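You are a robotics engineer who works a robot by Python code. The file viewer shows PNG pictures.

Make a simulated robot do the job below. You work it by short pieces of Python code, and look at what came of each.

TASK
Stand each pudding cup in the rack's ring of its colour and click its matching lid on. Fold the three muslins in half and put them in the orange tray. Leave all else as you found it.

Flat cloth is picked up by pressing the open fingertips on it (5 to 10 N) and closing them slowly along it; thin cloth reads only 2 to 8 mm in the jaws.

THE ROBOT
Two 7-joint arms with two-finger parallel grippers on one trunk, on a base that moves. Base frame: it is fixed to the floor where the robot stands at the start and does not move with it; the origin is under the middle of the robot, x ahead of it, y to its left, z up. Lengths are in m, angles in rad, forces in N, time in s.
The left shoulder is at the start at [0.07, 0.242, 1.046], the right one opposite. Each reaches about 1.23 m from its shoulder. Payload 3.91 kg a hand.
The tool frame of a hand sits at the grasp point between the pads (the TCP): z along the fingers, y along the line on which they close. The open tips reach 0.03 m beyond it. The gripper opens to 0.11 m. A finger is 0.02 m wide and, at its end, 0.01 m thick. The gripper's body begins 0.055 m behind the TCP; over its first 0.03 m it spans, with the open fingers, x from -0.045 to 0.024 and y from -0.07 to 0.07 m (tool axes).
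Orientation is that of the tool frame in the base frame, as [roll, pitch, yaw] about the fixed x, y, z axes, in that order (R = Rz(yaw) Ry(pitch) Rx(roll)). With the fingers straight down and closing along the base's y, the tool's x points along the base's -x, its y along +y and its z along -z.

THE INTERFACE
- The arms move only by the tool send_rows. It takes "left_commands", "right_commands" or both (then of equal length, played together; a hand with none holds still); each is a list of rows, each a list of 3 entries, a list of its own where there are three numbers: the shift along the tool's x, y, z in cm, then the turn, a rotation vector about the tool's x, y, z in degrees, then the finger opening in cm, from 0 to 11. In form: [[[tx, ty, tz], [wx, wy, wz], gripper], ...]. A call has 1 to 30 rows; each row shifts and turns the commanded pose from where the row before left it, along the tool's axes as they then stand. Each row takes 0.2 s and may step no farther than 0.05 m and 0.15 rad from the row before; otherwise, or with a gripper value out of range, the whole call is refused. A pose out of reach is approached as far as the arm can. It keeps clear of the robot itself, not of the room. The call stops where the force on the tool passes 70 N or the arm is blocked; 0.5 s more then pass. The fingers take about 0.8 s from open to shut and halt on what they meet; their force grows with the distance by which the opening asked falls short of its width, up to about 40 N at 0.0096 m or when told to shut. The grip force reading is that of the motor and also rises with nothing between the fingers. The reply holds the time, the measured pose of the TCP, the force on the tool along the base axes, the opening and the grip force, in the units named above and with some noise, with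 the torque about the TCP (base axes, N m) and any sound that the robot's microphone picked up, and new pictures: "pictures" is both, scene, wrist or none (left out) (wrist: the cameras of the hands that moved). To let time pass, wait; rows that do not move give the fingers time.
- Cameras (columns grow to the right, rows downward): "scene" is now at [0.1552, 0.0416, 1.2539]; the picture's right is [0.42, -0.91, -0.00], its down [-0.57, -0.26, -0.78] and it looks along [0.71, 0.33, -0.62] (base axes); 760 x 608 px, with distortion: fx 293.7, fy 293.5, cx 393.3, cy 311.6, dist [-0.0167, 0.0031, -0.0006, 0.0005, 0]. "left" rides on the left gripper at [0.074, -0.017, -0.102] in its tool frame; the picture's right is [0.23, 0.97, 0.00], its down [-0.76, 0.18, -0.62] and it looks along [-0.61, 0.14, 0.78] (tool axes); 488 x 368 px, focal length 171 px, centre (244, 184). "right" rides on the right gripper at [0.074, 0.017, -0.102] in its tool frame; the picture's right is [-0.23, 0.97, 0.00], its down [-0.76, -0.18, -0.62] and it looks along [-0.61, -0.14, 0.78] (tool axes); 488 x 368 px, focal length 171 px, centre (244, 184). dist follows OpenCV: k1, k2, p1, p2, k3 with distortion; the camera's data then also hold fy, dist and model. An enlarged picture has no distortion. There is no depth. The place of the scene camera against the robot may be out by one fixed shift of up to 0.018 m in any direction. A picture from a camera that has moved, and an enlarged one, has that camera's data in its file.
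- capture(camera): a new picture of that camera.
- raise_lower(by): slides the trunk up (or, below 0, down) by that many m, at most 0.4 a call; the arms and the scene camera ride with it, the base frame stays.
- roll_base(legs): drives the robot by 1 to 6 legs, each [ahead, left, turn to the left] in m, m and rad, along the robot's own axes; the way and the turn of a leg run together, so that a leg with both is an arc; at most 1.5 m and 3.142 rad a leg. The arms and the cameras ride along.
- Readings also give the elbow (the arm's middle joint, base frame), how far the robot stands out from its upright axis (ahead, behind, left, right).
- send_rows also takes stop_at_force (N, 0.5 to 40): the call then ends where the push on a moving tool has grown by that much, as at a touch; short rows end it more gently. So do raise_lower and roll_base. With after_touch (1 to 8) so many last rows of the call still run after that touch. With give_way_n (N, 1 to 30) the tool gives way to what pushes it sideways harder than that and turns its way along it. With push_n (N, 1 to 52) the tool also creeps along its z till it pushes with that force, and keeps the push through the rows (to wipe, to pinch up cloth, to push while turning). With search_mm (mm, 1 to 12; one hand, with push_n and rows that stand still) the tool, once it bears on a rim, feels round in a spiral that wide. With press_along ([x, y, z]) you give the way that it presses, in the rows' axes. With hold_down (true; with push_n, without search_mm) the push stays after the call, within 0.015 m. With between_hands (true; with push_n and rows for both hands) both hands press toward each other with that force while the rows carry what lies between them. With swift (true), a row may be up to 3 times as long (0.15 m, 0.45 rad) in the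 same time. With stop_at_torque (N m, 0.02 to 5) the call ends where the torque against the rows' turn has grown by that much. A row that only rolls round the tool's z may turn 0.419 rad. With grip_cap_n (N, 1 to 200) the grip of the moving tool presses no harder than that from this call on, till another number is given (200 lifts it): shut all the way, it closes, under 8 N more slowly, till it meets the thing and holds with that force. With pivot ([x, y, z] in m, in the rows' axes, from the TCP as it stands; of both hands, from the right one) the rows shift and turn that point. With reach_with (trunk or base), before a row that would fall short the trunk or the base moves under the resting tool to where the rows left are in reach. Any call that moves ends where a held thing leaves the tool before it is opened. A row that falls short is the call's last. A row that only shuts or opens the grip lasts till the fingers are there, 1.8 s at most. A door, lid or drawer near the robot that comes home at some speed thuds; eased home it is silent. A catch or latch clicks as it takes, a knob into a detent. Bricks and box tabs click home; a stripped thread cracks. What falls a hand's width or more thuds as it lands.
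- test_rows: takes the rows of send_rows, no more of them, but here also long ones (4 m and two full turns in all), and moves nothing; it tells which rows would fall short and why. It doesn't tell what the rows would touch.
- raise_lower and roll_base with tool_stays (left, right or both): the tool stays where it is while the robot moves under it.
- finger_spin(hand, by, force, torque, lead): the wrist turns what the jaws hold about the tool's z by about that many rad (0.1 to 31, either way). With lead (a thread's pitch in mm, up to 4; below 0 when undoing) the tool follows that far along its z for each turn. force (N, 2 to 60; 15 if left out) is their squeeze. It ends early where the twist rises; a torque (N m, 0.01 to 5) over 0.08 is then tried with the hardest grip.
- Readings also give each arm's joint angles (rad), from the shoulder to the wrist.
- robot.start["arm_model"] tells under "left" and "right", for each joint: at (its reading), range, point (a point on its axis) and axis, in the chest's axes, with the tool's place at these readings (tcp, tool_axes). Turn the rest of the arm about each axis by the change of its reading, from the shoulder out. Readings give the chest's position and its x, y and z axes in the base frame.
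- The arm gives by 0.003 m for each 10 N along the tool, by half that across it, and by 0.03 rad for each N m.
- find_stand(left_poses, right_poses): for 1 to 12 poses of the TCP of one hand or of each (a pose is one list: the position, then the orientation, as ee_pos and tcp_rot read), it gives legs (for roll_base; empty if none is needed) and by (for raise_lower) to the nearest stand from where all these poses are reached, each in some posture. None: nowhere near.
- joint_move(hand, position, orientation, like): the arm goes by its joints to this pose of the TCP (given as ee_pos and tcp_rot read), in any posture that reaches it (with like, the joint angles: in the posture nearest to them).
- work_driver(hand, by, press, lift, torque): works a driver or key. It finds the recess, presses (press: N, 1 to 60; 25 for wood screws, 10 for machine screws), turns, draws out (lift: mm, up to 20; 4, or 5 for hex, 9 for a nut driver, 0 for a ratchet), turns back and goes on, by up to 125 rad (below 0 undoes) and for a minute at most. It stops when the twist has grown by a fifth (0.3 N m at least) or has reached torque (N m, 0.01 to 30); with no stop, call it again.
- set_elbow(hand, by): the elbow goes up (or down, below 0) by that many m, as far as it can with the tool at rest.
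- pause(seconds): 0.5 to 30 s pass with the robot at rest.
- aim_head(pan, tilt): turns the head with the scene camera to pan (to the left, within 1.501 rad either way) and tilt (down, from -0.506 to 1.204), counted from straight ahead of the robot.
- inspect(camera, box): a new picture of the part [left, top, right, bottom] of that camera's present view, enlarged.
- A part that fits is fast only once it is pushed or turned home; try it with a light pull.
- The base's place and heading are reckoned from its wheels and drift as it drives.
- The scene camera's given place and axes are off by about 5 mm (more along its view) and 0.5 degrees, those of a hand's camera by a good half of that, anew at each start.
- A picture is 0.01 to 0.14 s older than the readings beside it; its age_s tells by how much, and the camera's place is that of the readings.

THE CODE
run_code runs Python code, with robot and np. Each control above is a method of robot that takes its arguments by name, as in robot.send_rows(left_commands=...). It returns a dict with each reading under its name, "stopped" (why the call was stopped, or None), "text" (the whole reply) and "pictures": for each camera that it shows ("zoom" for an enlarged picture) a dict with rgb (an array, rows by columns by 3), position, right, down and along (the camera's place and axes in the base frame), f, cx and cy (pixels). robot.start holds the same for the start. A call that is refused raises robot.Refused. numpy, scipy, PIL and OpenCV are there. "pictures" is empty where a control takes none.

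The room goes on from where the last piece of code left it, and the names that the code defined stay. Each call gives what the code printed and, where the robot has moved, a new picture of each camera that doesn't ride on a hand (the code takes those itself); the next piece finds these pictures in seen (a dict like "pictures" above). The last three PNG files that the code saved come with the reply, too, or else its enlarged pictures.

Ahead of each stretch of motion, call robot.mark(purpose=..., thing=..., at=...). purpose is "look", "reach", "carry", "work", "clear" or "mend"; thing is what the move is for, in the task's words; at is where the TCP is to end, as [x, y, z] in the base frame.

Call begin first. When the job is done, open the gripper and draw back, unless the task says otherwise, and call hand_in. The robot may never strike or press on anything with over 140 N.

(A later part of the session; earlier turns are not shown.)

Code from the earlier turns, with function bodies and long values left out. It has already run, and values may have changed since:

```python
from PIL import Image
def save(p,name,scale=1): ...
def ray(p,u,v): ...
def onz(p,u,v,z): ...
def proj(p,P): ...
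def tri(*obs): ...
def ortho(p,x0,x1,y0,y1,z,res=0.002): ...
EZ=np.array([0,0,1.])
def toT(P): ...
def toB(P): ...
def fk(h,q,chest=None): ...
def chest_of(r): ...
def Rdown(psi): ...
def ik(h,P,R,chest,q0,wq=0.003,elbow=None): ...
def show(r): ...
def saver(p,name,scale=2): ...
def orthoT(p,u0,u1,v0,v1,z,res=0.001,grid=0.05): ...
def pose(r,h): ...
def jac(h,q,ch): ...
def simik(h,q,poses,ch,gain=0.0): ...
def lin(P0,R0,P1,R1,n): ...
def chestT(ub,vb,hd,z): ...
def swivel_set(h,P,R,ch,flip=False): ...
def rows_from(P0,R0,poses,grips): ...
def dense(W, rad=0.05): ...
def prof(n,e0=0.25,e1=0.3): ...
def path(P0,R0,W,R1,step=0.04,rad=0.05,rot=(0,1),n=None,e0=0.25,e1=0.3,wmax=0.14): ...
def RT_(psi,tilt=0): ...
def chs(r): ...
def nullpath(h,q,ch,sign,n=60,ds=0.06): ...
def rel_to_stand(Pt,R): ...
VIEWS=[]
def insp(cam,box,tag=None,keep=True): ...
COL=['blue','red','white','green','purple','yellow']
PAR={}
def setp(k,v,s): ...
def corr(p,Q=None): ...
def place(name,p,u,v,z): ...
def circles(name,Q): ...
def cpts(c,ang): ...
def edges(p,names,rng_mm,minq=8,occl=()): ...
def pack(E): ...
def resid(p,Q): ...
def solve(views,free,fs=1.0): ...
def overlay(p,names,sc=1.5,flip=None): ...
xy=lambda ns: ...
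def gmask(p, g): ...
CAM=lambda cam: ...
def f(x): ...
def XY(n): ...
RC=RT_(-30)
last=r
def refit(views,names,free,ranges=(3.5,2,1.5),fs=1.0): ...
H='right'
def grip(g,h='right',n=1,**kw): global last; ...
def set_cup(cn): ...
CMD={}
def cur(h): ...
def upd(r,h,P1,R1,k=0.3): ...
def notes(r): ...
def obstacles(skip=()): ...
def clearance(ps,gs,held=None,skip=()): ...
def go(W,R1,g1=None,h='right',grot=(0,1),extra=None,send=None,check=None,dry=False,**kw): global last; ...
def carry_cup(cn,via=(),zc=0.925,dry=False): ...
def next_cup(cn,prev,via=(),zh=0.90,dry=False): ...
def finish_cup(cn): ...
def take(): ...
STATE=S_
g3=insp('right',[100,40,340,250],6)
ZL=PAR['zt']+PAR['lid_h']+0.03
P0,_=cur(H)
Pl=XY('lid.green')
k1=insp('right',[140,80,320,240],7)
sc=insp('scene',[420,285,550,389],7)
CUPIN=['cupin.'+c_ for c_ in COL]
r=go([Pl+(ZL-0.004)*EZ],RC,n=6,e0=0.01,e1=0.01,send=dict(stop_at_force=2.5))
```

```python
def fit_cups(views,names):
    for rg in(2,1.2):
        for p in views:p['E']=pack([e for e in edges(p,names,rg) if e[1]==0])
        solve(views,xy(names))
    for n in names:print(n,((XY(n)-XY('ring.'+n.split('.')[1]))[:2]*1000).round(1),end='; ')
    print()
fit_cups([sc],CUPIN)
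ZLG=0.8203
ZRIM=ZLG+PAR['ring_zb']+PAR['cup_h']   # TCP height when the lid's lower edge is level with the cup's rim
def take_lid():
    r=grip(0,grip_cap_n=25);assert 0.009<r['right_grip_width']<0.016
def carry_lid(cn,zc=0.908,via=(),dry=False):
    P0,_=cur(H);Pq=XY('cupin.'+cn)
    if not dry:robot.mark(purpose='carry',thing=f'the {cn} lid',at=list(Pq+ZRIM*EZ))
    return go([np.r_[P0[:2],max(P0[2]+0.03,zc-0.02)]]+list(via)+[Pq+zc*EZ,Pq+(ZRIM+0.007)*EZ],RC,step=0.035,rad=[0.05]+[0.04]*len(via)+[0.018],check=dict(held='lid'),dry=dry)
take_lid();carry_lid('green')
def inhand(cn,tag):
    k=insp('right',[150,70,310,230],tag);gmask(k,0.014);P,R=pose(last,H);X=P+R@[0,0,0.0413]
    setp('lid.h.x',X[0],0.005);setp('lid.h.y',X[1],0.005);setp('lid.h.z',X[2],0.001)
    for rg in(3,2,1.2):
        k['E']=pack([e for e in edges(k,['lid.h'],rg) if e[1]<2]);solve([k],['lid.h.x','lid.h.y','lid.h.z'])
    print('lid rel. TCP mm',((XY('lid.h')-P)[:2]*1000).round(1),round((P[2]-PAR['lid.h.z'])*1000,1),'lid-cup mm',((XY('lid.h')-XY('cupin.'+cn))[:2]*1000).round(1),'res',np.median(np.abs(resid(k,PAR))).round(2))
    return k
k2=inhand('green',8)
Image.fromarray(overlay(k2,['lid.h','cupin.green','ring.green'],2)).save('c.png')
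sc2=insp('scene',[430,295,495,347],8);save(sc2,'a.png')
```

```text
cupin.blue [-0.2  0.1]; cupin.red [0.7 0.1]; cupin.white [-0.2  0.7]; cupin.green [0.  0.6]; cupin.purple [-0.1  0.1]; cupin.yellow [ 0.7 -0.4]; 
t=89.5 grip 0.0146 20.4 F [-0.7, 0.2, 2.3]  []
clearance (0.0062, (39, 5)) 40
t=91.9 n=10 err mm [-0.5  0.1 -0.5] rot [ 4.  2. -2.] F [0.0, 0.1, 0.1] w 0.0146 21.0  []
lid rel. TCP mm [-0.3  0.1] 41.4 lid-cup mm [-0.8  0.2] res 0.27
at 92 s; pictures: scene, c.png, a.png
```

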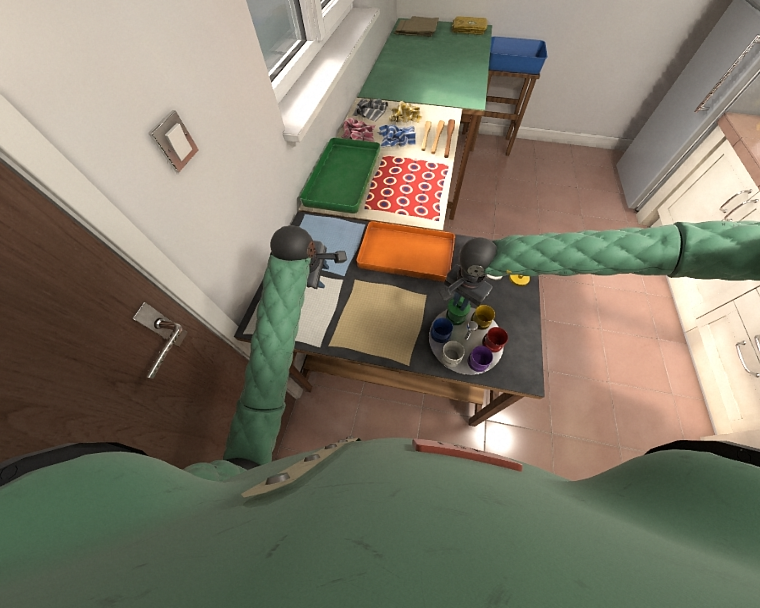

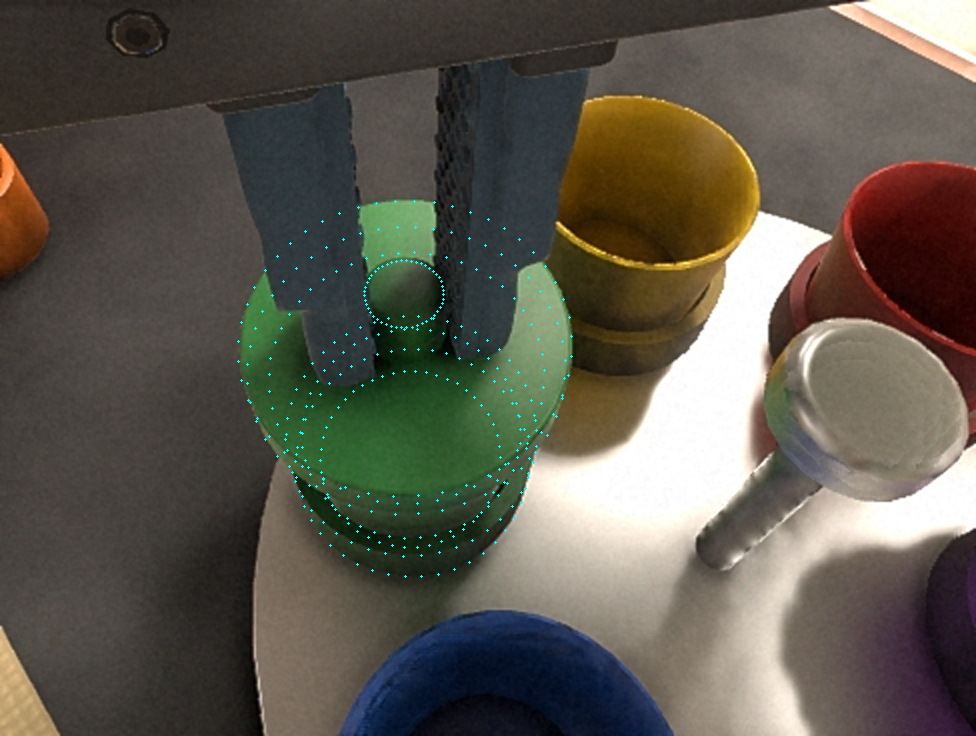

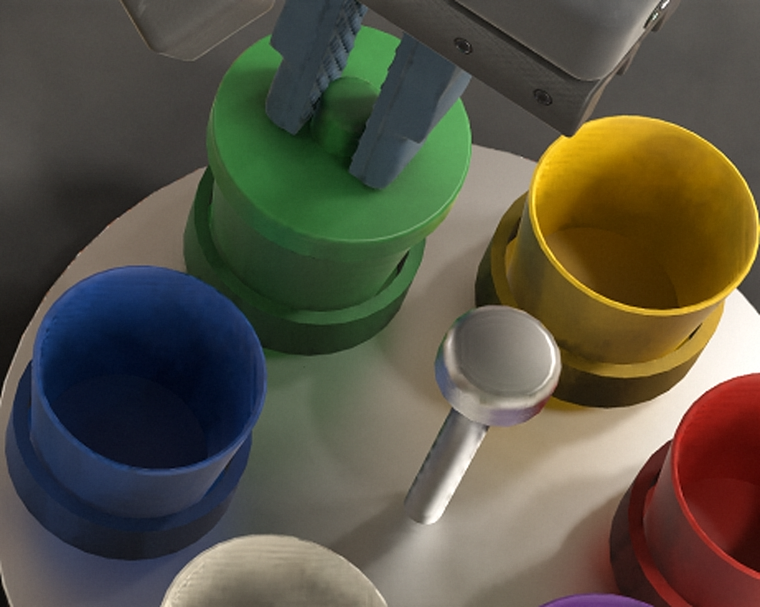

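```python
def seat_lid(cn):
    P0,R0=cur(H);dxy=XY('cupin.'+cn)-XY('lid.h');assert np.linalg.norm(dxy)<0.003
    Pa=np.r_[(P0+dxy)[:2],ZRIM+0.003];Pb=np.r_[Pa[:2],ZRIM-0.011]
    r=go([Pa,Pb],RC,n=9,rad=0.001,e0=0.01,e1=0.01,send=dict(stop_at_force=3))
    print('depth under rim mm',round((ZRIM-r['right_ee_pos'][2])*1000,1),'torque',r['right_ft_torque']);return r
r=seat_lid('green')
sc2=insp('scene',[430,295,495,347],9,keep=False);save(sc2,'a.png')
```

```text
t=94.1 n=9 err mm [-0.3  0.4  5.6] rot [ 4.  2. -2.] F [0.2, 0.4, 0.8] w 0.0146 21.4 stopped in row 8 (right hand): the force on the tool changed by as much as was asked; the commanded pose now lies on the row's line, as far along as the tool got ["stopped in row 8 (right hand): the force on the tool changed by as much as was asked; the commanded pose now lies on the row's line, as far along as the tool got"]
depth under rim mm 5.4 torque [-0.01, 0.0, 0.0]
at 94 s; pictures: scene, a.png
```

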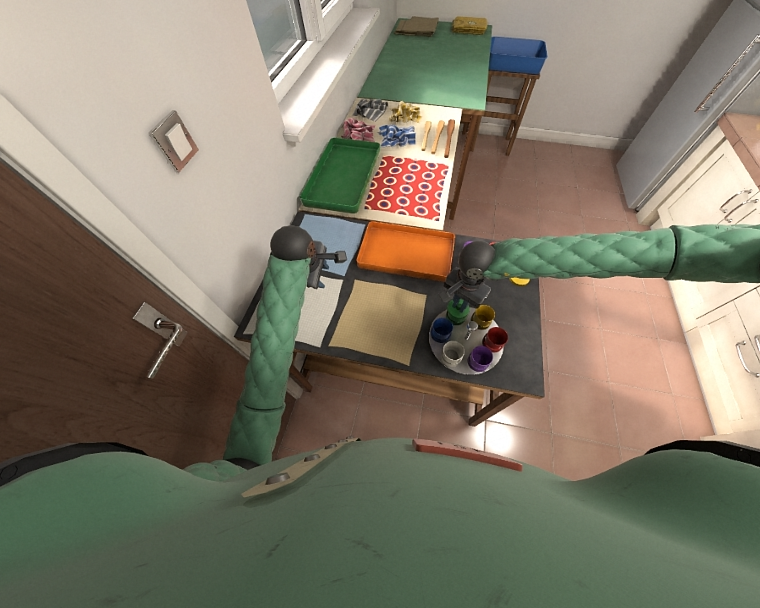

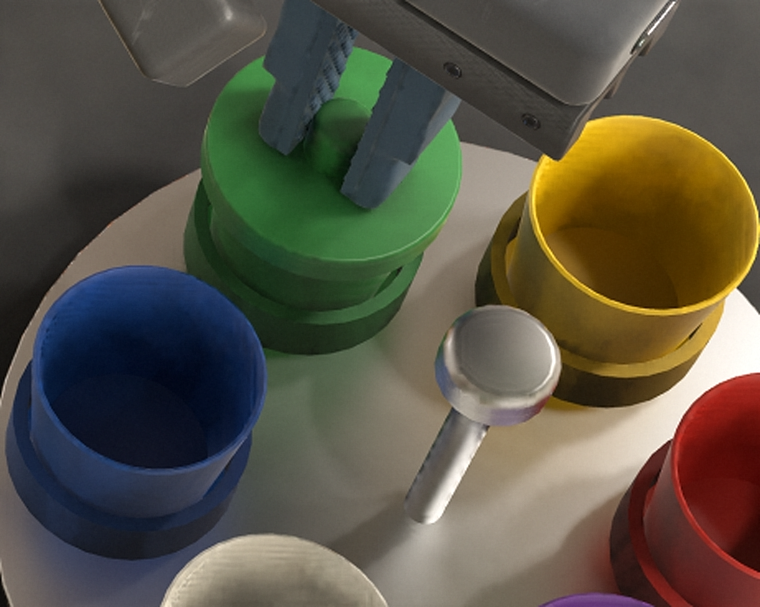

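```python
def press(F,n=5):
    global last
    r=robot.send_rows(right_commands=[[[0,0,0],[0,0,0],0]]*n,push_n=F);last=r;CMD[H]=(pose(r,H)[0],cur(H)[1])
    print(f"t={r['clock']} press {F}: depth",round((ZRIM-r['right_ee_pos'][2])*1000,1),'F',r['right_ft_force'],'T',r['right_ft_torque'],r['stopped'] or '',notes(r));return r
robot.mark(purpose='work',thing='the green lid',at=list(XY('cupin.green')+(ZRIM-0.007)*EZ))
r=press(20);print(r['text'])
```

```text
t=95.3 press 20: depth 6.9 F [0.6, -1.9, 19.0] T [-0.06, -0.02, -0.01]  ['heard: snap']
clock: 95.3
left_ee_pos: [0.5949, 0.5041, 0.9498]
left_tcp_rot: [-2.796, 0.004, -1.18]
left_ft_force: [-0.7, 0.1, 0.0]
left_mean force: [-0.72, 0.13, -0.03]
left_ft_torque: [-0.03, -0.08, -0.03]
left_grip_width: 0.045
left_gripper_force: 0.0
left_joint angles: [0.033, 0.143, -0.159, 2.096, 0.152, -1.751, 1.607]
left_elbow: [0.109, 0.318, 0.911]
right_ee_pos: [0.7733, 0.1488, 0.8753]
right_tcp_rot: [-3.14, 0.003, 3.028]
right_ft_force: [0.6, -1.9, 19.0]
right_mean force: [-0.79, -0.79, 15.46]
right_ft_torque: [-0.06, -0.02, -0.01]
right_grip_width: 0.0146
right_gripper_force: 21.0
right_joint angles: [1.136, 0.843, -1.826, 1.983, -2.112, 1.189, -1.15]
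right_elbow: [0.873, -0.297, 1.275]
right joints allow a turn about the tool's z of: [5.061, -2.094]
trunk travel left (down, up): [-0.891, 0.049]
robot x, y, heading: [0.1792, -0.0106, 0.591]
stands out: [0.67, 0.27, 0.38, 0.71]
chest position: [0.1883, -0.009, 1.4455]
chest axes: [[0.8311, 0.556, -0.0056], [-0.556, 0.8311, 0.0014], [0.0054, 0.002, 1.0]]
head pan, tilt: [0.002, 1.052]
heard: snap
at 95 s; pictures: scene
```

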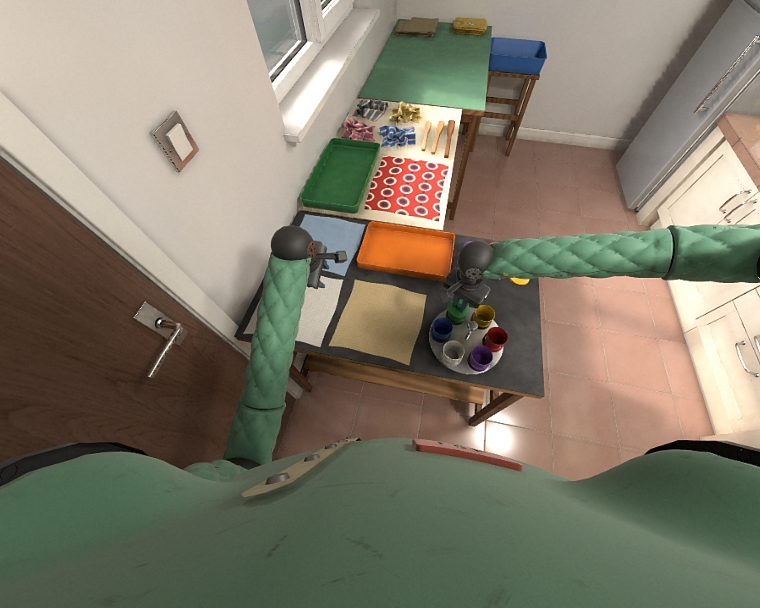

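```python
pa=insp('right',[190,80,290,180],10,keep=False)
r=robot.send_rows(right_commands=[[[0,0,-0.3],[0,0,0],0]]*3);last=r
print('depth',round((ZRIM-r['right_ee_pos'][2])*1000,1),r['right_ft_force'],notes(r));CMD[H]=(pose(r,H)[0],cur(H)[1])
pb=insp('right',[190,80,290,180],10,keep=False)
sc3=insp('scene',[430,295,495,347],9,keep=False)
Image.fromarray(np.hstack([sc2['rgb'][:400,150:550],sc3['rgb'][:400,150:550]])).resize((1600,800),Image.LANCZOS).save('a.png')
Image.fromarray(np.hstack([pa['rgb'][::-1,::-1],pb['rgb'][::-1,::-1]])).resize((1464,552),Image.LANCZOS).save('b.png')
```

```text
depth 5.1 [0.1, 0.1, -0.2] []
at 96 s; pictures: scene, a.png, b.png
```

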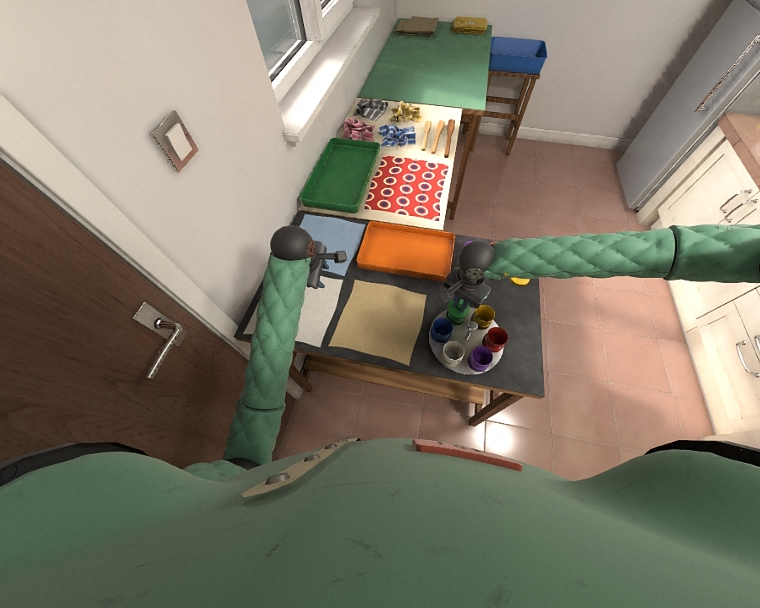

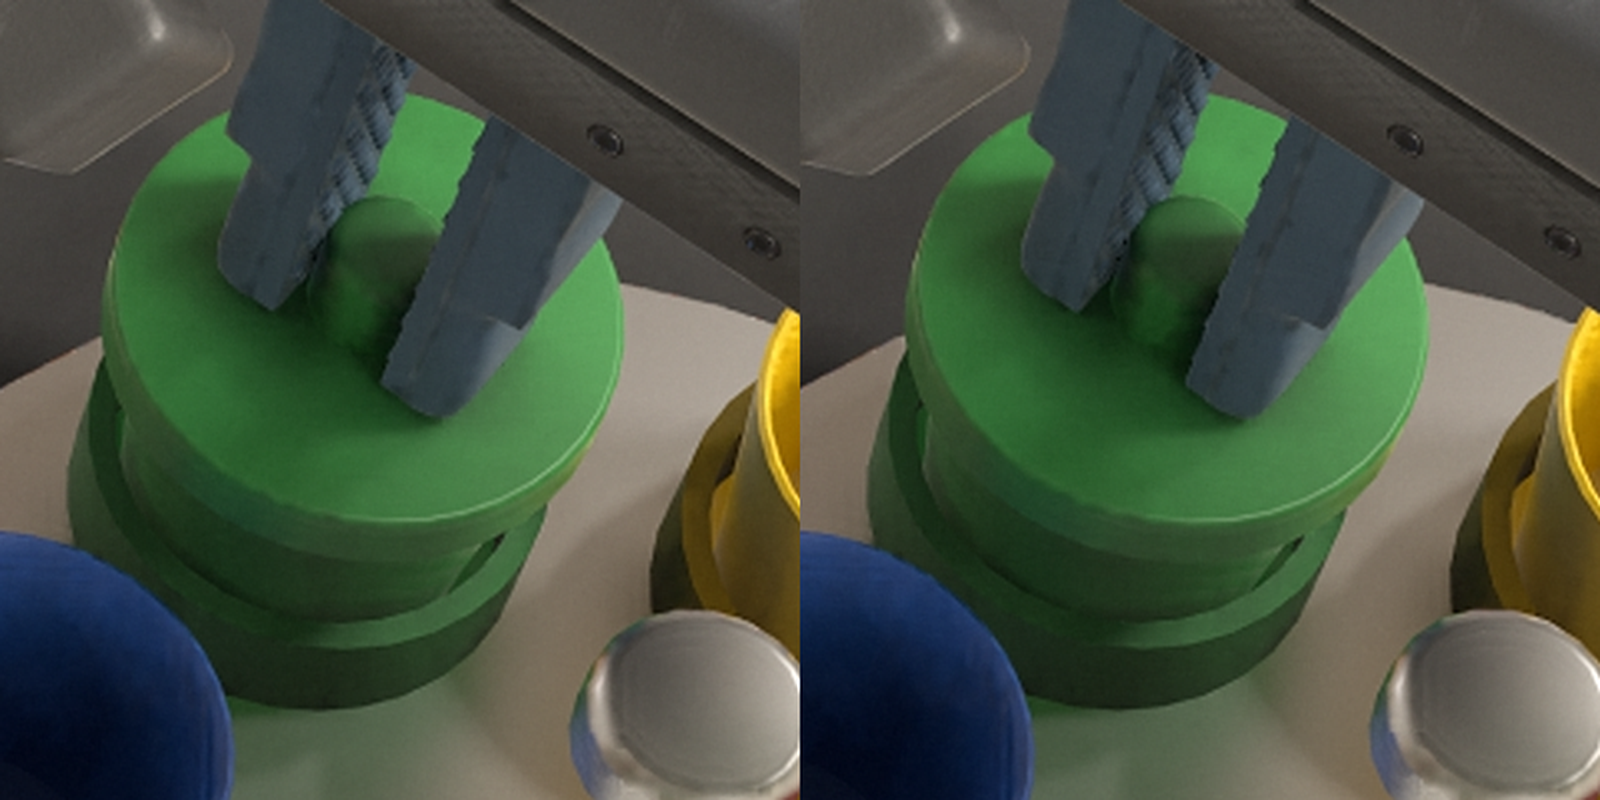

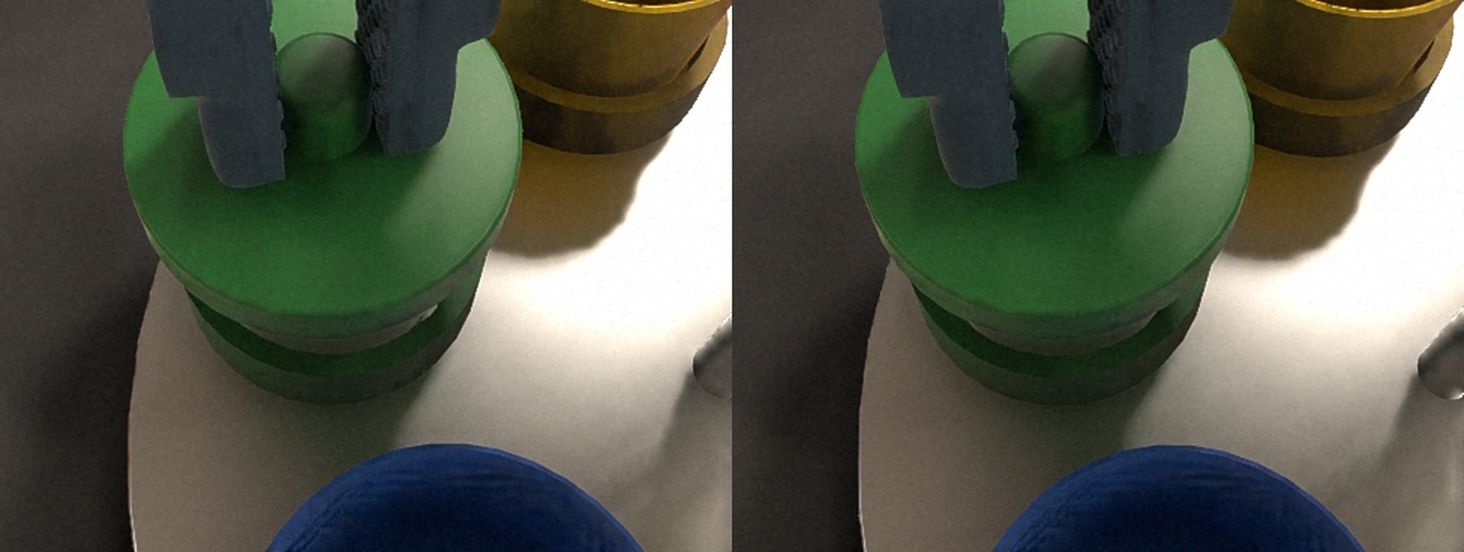

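```python
P0,_=cur(H)
go([P0+0.0115*EZ],RC,n=3)
sc4=insp('scene',[430,295,495,347],9,keep=False)
old=[p for p in VIEWS if p['cam']=='scene' and p['tag']==8][0]
k3=insp('right',[150,70,310,230],10,keep=False)
gam=lambda x:(255*(x/255.)**0.6).astype(np.uint8)
Image.fromarray(gam(np.hstack([old['rgb'][:400,150:550],sc4['rgb'][:400,150:550]]))).resize((1600,800),Image.LANCZOS).save('a.png')
Image.fromarray(gam(np.hstack([k2['rgb'][::-1,::-1][150:310,110:300],k3['rgb'][::-1,::-1][150:310,110:300]]))).resize((1520,640),Image.LANCZOS).save('b.png')
```

```text
t=97.0 n=3 err mm [-0.5 -0.1 -0.2] rot [-2. -2. -2.] F [0.1, 0.0, -0.3] w 0.0146 20.8  []
at 97 s; pictures: scene, a.png, b.png
```

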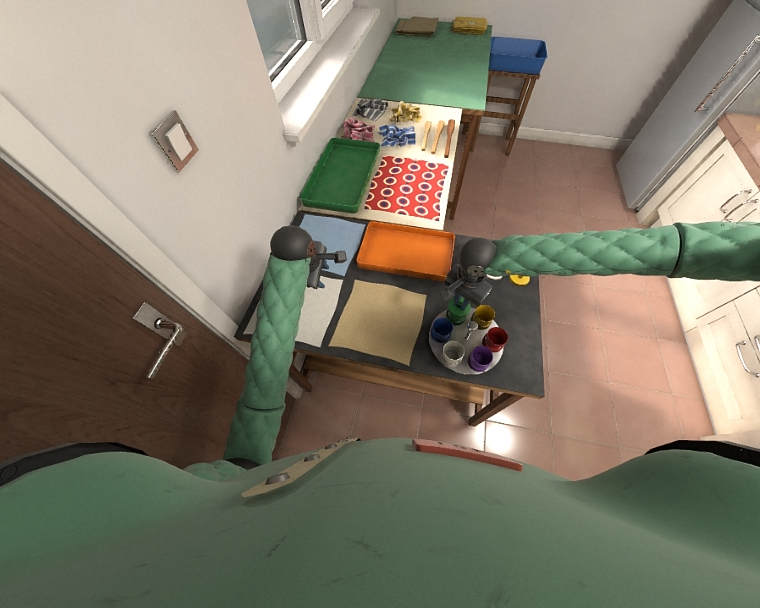

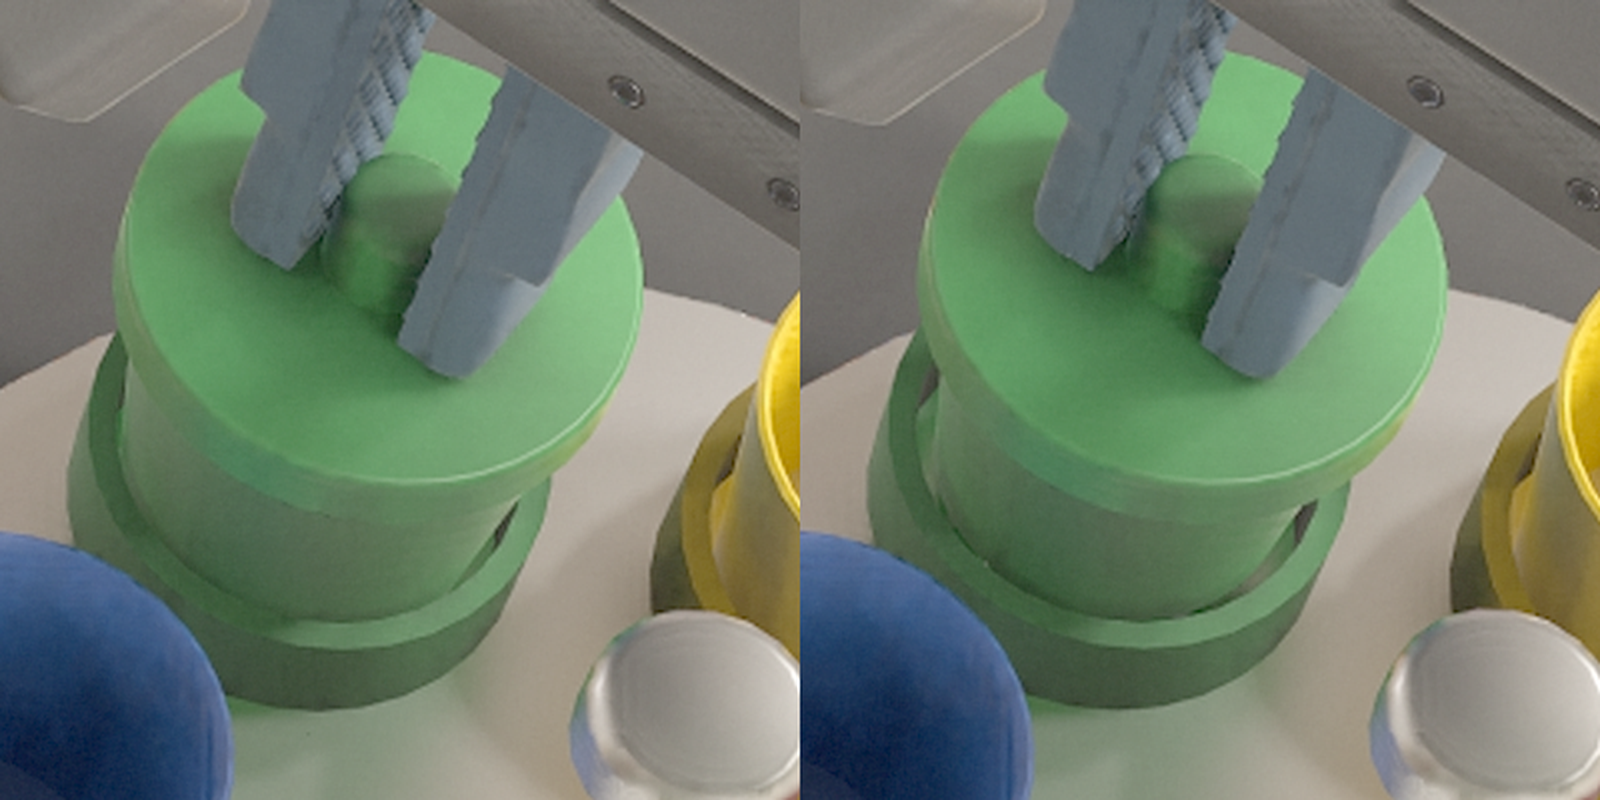

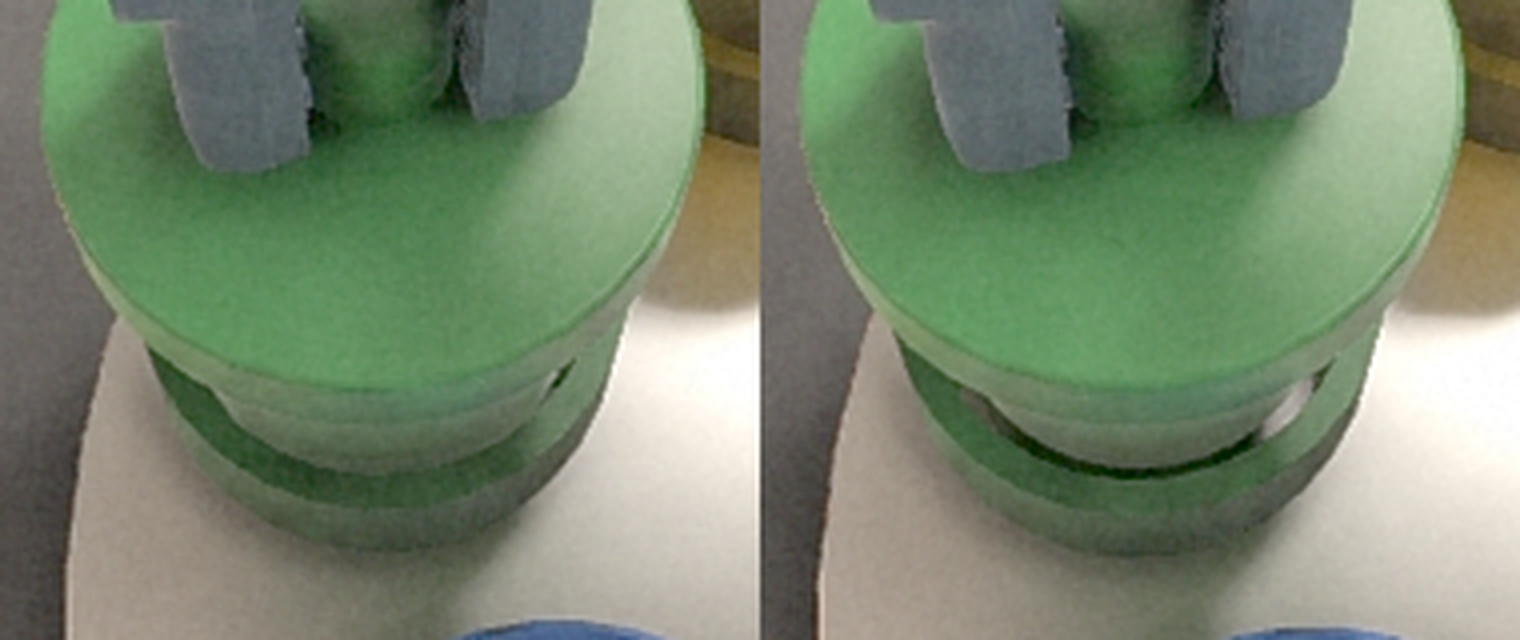

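```python
def put_back(cn):
    P0,_=cur(H)
    go([np.r_[P0[:2],ZRIM-0.0058]],RC,n=3)
    robot.mark(purpose='clear',thing=f'the {cn} lid',at=last['right_ee_pos']);grip(3.0);STATE[cn]='lid'
def next_lid(cn,prev,zh=0.905,via=(),dry=False):
    P0,_=cur(H);Pl=XY('lid.'+cn)
    if not dry:robot.mark(purpose='reach',thing=f'the {cn} lid',at=list(Pl+ZLG*EZ))
    return go([np.r_[P0[:2],zh]]+list(via)+[Pl+0.875*EZ,Pl+(ZLG+0.0004)*EZ],RC,3.0,step=0.035,rad=[0.02]+[0.04]*len(via)+[0.035],check=dict(skip=(prev,)),dry=dry,e1=0.35)
def do_lid(cn,prev,zh=0.905,zc=0.912,via1=(),via2=()):
    global kA,kB,sA,sB
    next_lid(cn,prev,zh,via1)
    s_=insp('scene',[420,285,550,389],20,keep=False);fit_cups([s_],['cupin.'+c_ for c_ in COL if STATE[c_]=='ring'])
    take_lid();carry_lid(cn,zc,via2)
    kA=inhand(cn,21)
    r=seat_lid(cn);assert ZRIM-r['right_ee_pos'][2]>0.0035,'sits on the rim'
    robot.mark(purpose='work',thing=f'the {cn} lid',at=list(XY('cupin.'+cn)+(ZRIM-0.007)*EZ))
    for F in(20,32,45):
        r=press(F)
        if 'snap' in r['text'] or 'click' in r['text']:break
    else:raise Exception('no snap')
    up=F*0.00036+(r['right_ee_pos'][2]*-1+ZRIM+0.0065)
    global last
    r=robot.send_rows(right_commands=[[[0,0,-100*up*w_],[0,0,0],0] for w_ in(.25,.3,.3,.15)]);last=r;CMD[H]=(pose(r,H)[0],cur(H)[1])
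    print('pulled to',round((r['right_ee_pos'][2]-ZRIM)*1000,1),r['right_ft_force'],notes(r))
    kB=insp('right',[150,70,310,230],22,keep=False)
    Image.fromarray(gam(np.hstack([kA['rgb'][::-1,::-1][130:320,100:310],kB['rgb'][::-1,::-1][130:320,100:310]]))).resize((1260,570),Image.LANCZOS).save('b.png')
put_back('green')
do_lid('yellow','green')
```

```text
t=97.9 n=3 err mm [ 0.2 -0.2  0. ] rot [-2. -2. -2.] F [0.2, -0.1, -0.1] w 0.0146 20.9  []
t=98.5 grip 0.0295 0.1 F [0.2, -0.1, 0.2]  []
clearance (0.0237, (0, 6)) 56
t=101.8 n=14 err mm [ 1.  -1.1  1.6] rot [ 0. -0. -2.] F [0.1, 0.2, 0.4] w 0.0295 0.1  []
cupin.blue [-0.4 -0.1]; cupin.red [0.6 0.1]; cupin.white [-0.2  0.7]; cupin.purple [-0.1  0.6]; cupin.yellow [ 0.6 -0.4]; 
t=102.9 grip 0.0146 22.0 F [0.0, -0.5, 2.9]  []
clearance (0.0062, (47, 8)) 48
t=105.8 n=12 err mm [-0.2 -0.2 -0.6] rot [-2. -4. -4.] F [0.2, -0.3, 0.1] w 0.0146 21.3  []
lid rel. TCP mm [-1.3  0.1] 43.8 lid-cup mm [-1.5 -0.1] res 0.22
t=107.7 n=9 err mm [0.  0.4 7.8] rot [-2. -4. -4.] F [0.0, 0.0, 0.0] w 0.0146 21.5 stopped in row 7 (right hand): the force on the tool changed by as much as was asked; the commanded pose now lies on the row's line, as far along as the tool got ["stopped in row 7 (right hand): the force on the tool changed by as much as was asked; the commanded pose now lies on the row's line, as far along as the tool got"]
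depth under rim mm 3.2 torque [0.01, -0.01, 0.0]
Traceback (most recent call last):
  File "code41", line 29, in <module>
    do_lid('yellow','green')
    ~~~~~~^^^^^^^^^^^^^^^^^^
  File "code41", line 16, in do_lid
    r=seat_lid(cn);assert ZRIM-r['right_ee_pos'][2]>0.0035,'sits on the rim'
                          ^^^^^^^^^^^^^^^^^^^^^^^^^^^^^^^^
AssertionError: sits on the rim
at 108 s; pictures: scene, 122_zoom.png, 125_zoom.png
```

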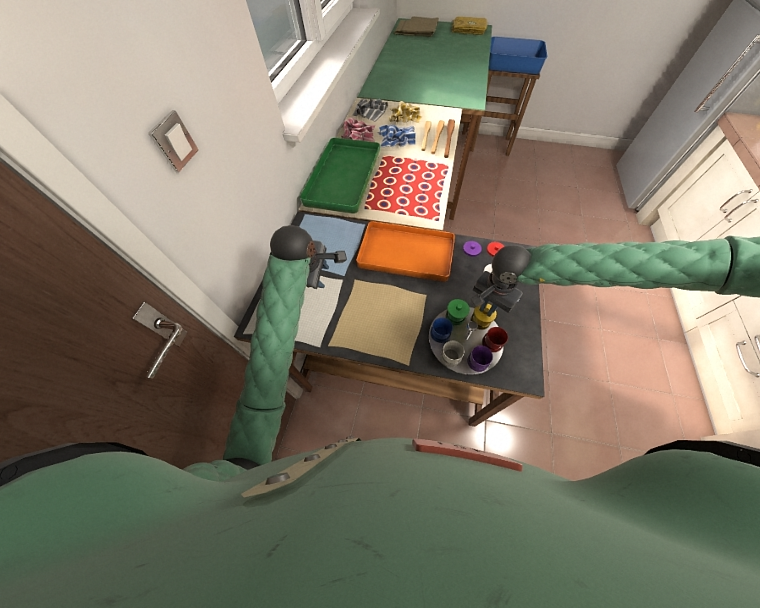

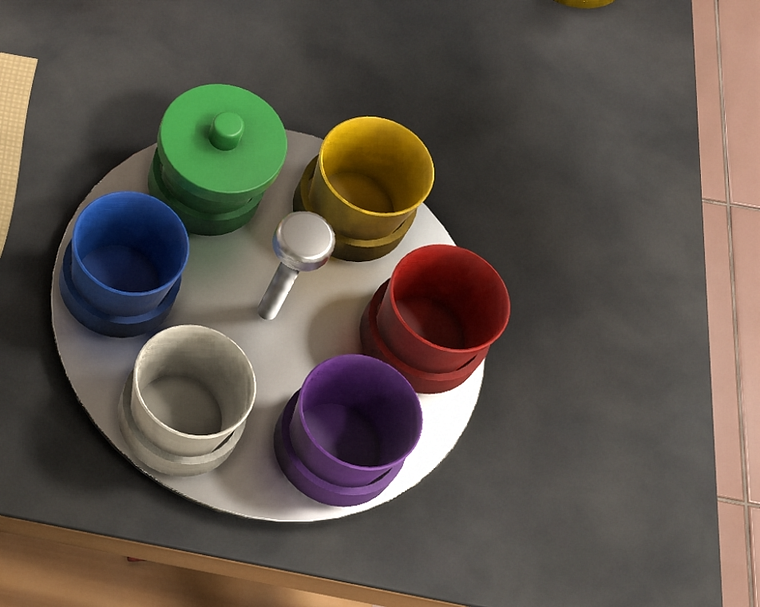

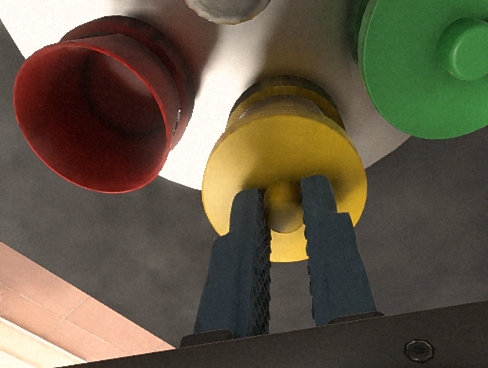

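```python
def press_pull(cn):
    global last,kB,ZSEAT
    robot.mark(purpose='work',thing=f'the {cn} lid',at=list(XY('cupin.'+cn)+(ZRIM-0.007)*EZ))
    for F in(20,32,45):
        r=press(F)
        if 'snap' in r['text'] or 'click' in r['text']:break
    else:raise Exception('no snap')
    ZSEAT=r['right_ee_pos'][2]+0.001
    up=r['right_ft_force'][2]*0.00037+0.0135
    r=robot.send_rows(right_commands=[[[0,0,-100*up*w_],[0,0,0],0] for w_ in(.25,.3,.3,.15)]);last=r;CMD[H]=(pose(r,H)[0],cur(H)[1])
    print('pulled by',round((r['right_ee_pos'][2]-ZSEAT)*1000,1),r['right_ft_force'],notes(r))
    kB=insp('right',[150,70,310,230],22,keep=False)
    Image.fromarray(gam(np.hstack([kA['rgb'][::-1,::-1][130:320,100:310],kB['rgb'][::-1,::-1][130:320,100:310]]))).resize((1260,570),Image.LANCZOS).save('b.png')
def put_back(cn):
    P0,_=cur(H)
    go([np.r_[P0[:2],ZSEAT]],RC,n=3)
    robot.mark(purpose='clear',thing=f'the {cn} lid',at=last['right_ee_pos']);grip(3.0);STATE[cn]='lid'
def do_lid(cn,prev,zh=0.905,zc=0.912,via1=(),via2=()):
    global kA
    next_lid(cn,prev,zh,via1)
    s_=insp('scene',[420,285,550,389],20,keep=False);fit_cups([s_],['cupin.'+c_ for c_ in COL if STATE[c_]=='ring'])
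    take_lid();carry_lid(cn,zc,via2)
    kA=inhand(cn,21);hang=pose(last,H)[0][2]-PAR['lid.h.z']-0.0414
    r=seat_lid(cn);dep=ZRIM-r['right_ee_pos'][2]+hang;print('lid depth',round(dep*1000,1));assert dep>0.0035,'sits on the rim'
    press_pull(cn)
press_pull('yellow')
```

```text
t=108.8 press 20: depth 4.9 F [-1.4, -0.7, 17.6] T [-0.02, 0.13, 0.0]  ['heard: snap']
pulled by 12.3 [0.1, 0.1, -0.4] []
at 110 s; pictures: scene, b.png
```

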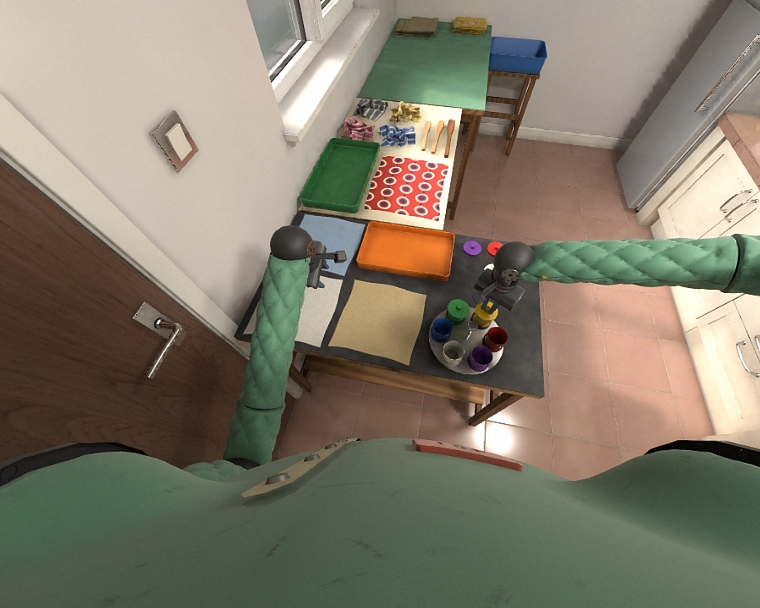

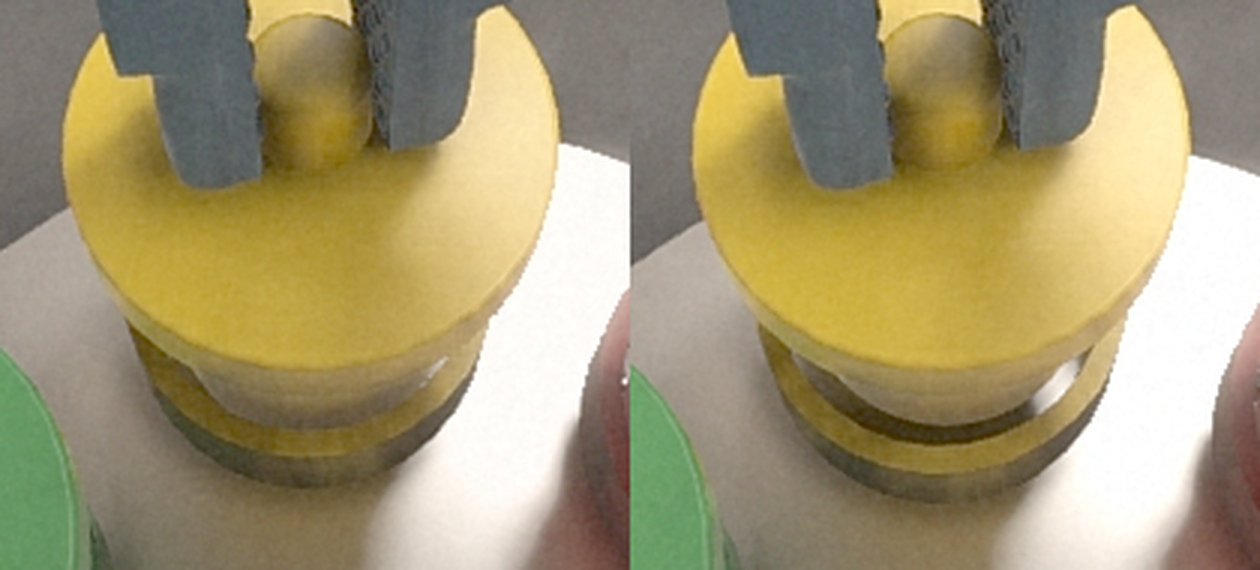

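```python
put_back('yellow')
do_lid('red','yellow',zc=0.918)
```

```text
t=111.0 n=3 err mm [-0.4  0.7  0.2] rot [-2. -2.  5.] F [0.2, 0.1, -0.1] w 0.0146 21.8  []
t=111.6 grip 0.0304 0.0 F [0.2, 0.1, 0.4]  []
clearance (0.0211, (0, 5)) 60
t=115.0 n=15 err mm [-0.3  0.6 -0.4] rot [-2. -2.  7.] F [0.1, 0.0, 0.3] w 0.0304 0.1  []
cupin.blue [-0.4  0. ]; cupin.red [0.7 0.1]; cupin.white [-0.2  0.7]; cupin.purple [-0.2  0.6]; 
t=116.1 grip 0.0146 23.0 F [-0.1, 0.2, 0.7]  []
clearance (0.0062, (71, 3)) 72
t=120.0 n=18 err mm [-0.   0.1 -0.2] rot [ 0.  5. -2.] F [0.0, 0.1, 0.0] w 0.0146 22.6  []
lid rel. TCP mm [-0.   0.1] 41.6 lid-cup mm [-0.   0.2] res 0.44
t=122.2 n=9 err mm [0.  0.7 5.1] rot [ 0.  5. -2.] F [-0.2, -0.1, 2.0] w 0.0146 23.3 stopped in row 9 (right hand): the force on the tool changed by as much as was asked; the commanded pose now lies on the row's line, as far along as the tool got ["stopped in row 9 (right hand): the force on the tool changed by as much as was asked; the commanded pose now lies on the row's line, as far along as the tool got"]
depth under rim mm 5.9 torque [-0.01, 0.02, -0.01]
lid depth 6.1
t=123.5 press 20: depth 7.3 F [-1.2, -1.5, 20.8] T [-0.1, 0.13, 0.0]  ['heard: snap']
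pulled by 13.3 [-0.1, 0.1, -0.2] []
at 125 s; pictures: scene, b.png
```

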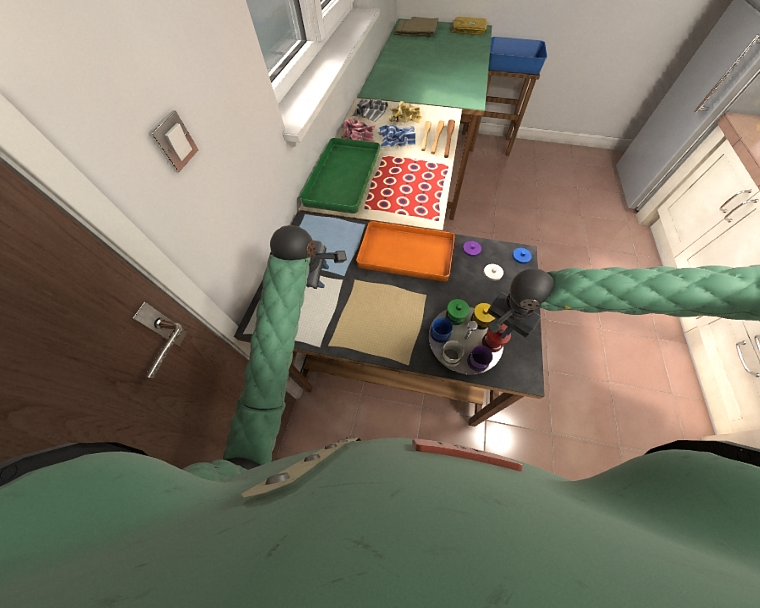

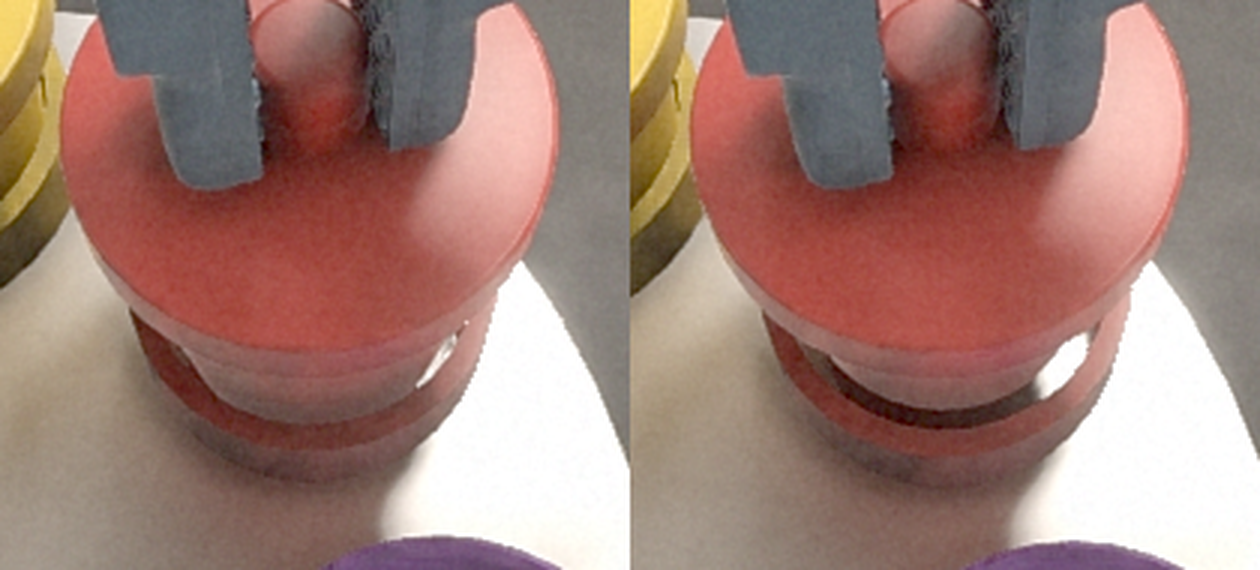

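```python
put_back('red')
do_lid('purple','red',zh=0.908,zc=0.938)
```

```text
t=125.6 n=3 err mm [-0.5  0.6 -0.1] rot [ 4. -0. -2.] F [0.0, 0.0, -0.1] w 0.0146 22.6  []
t=126.1 grip 0.0295 0.2 F [0.1, -0.1, 0.2]  []
clearance (0.0122, (19, 8)) 72
t=130.2 n=18 err mm [-0.2  0.7  1.7] rot [-4. -5.  0.] F [0.1, -0.1, 0.3] w 0.0295 0.0  []
cupin.blue [-0.3  0. ]; cupin.white [-0.2  0.6]; cupin.purple [-0.2  0.5]; 
t=131.4 grip 0.0142 22.2 F [0.1, -0.2, 0.7]  []
clearance (0.0062, (83, 8)) 84
t=136.0 n=21 err mm [-0.3 -0.6 -0.8] rot [ 1. -5.  0.] F [0.0, 0.2, 0.2] w 0.0142 22.1  []
lid rel. TCP mm [0.1 0. ] 44.4 lid-cup mm [-0.2 -0.6] res 0.38
t=137.8 n=9 err mm [-1.1 -0.4  7.4] rot [ 1. -4.  0.] F [-0.1, -0.1, 1.7] w 0.0142 22.6 stopped in row 7 (right hand): the force on the tool changed by as much as was asked; the commanded pose now lies on the row's line, as far along as the tool got ["stopped in row 7 (right hand): the force on the tool changed by as much as was asked; the commanded pose now lies on the row's line, as far along as the tool got"]
depth under rim mm 3.6 torque [-0.02, 0.04, -0.01]
lid depth 6.6
t=139.1 press 20: depth 5.0 F [-0.2, -0.7, 20.6] T [-0.07, 0.05, 0.01]  ['heard: snap']
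pulled by 13.5 [0.2, 0.2, -0.2] []
at 140 s; pictures: scene, b.png
```

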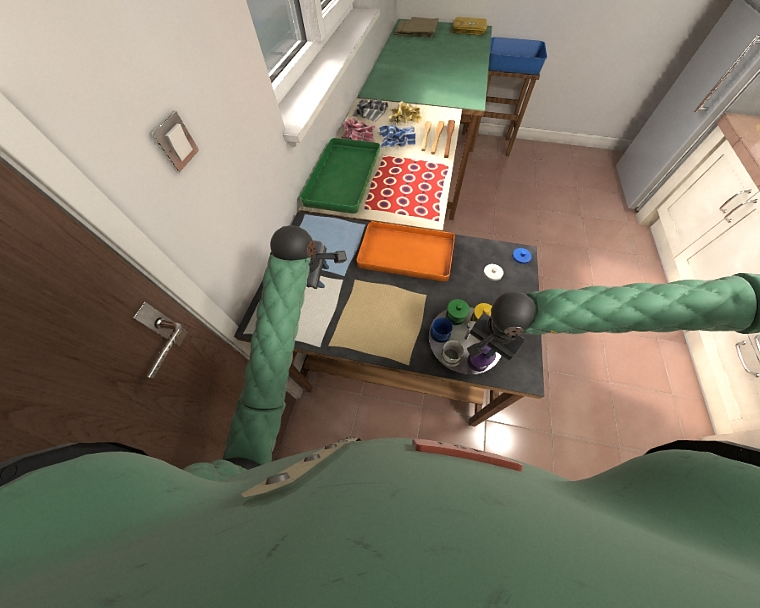

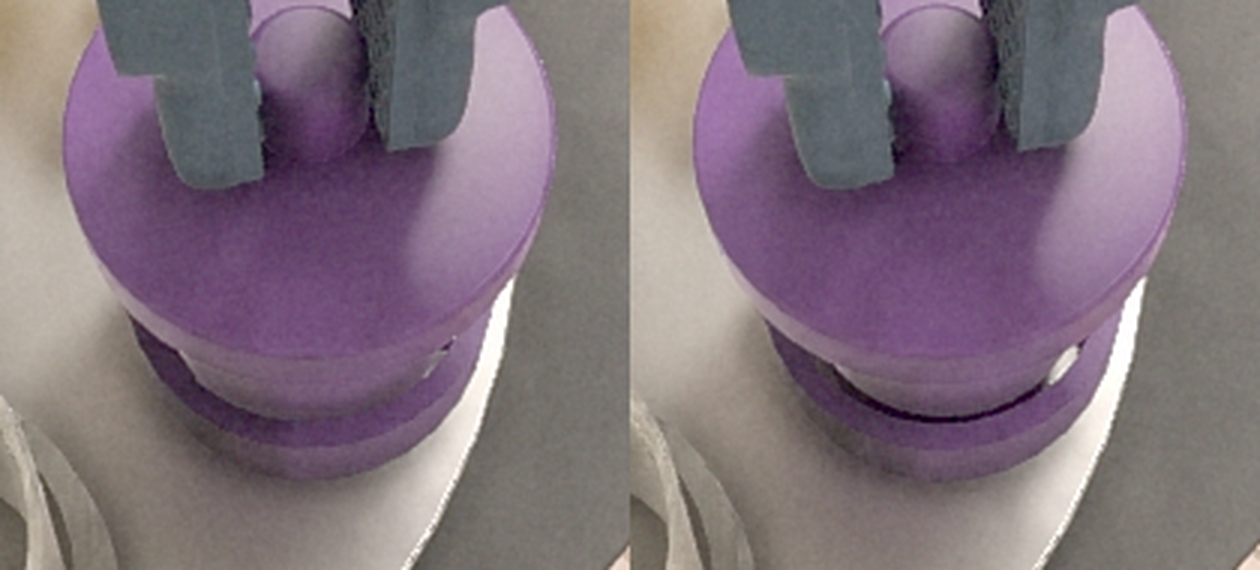

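```python
put_back('purple')
do_lid('white','purple',zh=0.915,zc=0.94)
```

```text
t=141.1 n=3 err mm [-0.3 -0.1 -0.2] rot [ 1. -4.  0.] F [0.2, 0.2, -0.2] w 0.0142 22.0  []
t=141.6 grip 0.0302 0.0 F [0.3, 0.1, 0.1]  []
clearance (0.0032, (17, 1)) 68
Traceback (most recent call last):
  File "code45", line 3, in <module>
    do_lid('white','purple',zh=0.915,zc=0.94)
    ~~~~~~^^^^^^^^^^^^^^^^^^^^^^^^^^^^^^^^^^^
  File "code42", line 21, in do_lid
    next_lid(cn,prev,zh,via1)
    ~~~~~~~~^^^^^^^^^^^^^^^^^
  File "code41", line 9, in next_lid
    return go([np.r_[P0[:2],zh]]+list(via)+[Pl+0.875*EZ,Pl+(ZLG+0.0004)*EZ],RC,3.0,step=0.035,rad=[0.02]+[0.04]*len(via)+[0.035],check=dict(skip=(prev,)),dry=dry,e1=0.35)
  File "code32", line 41, in go
    assert cl[0]>0.005,'too close'
           ^^^^^^^^^^^
AssertionError: too close
at 142 s; pictures: scene
```

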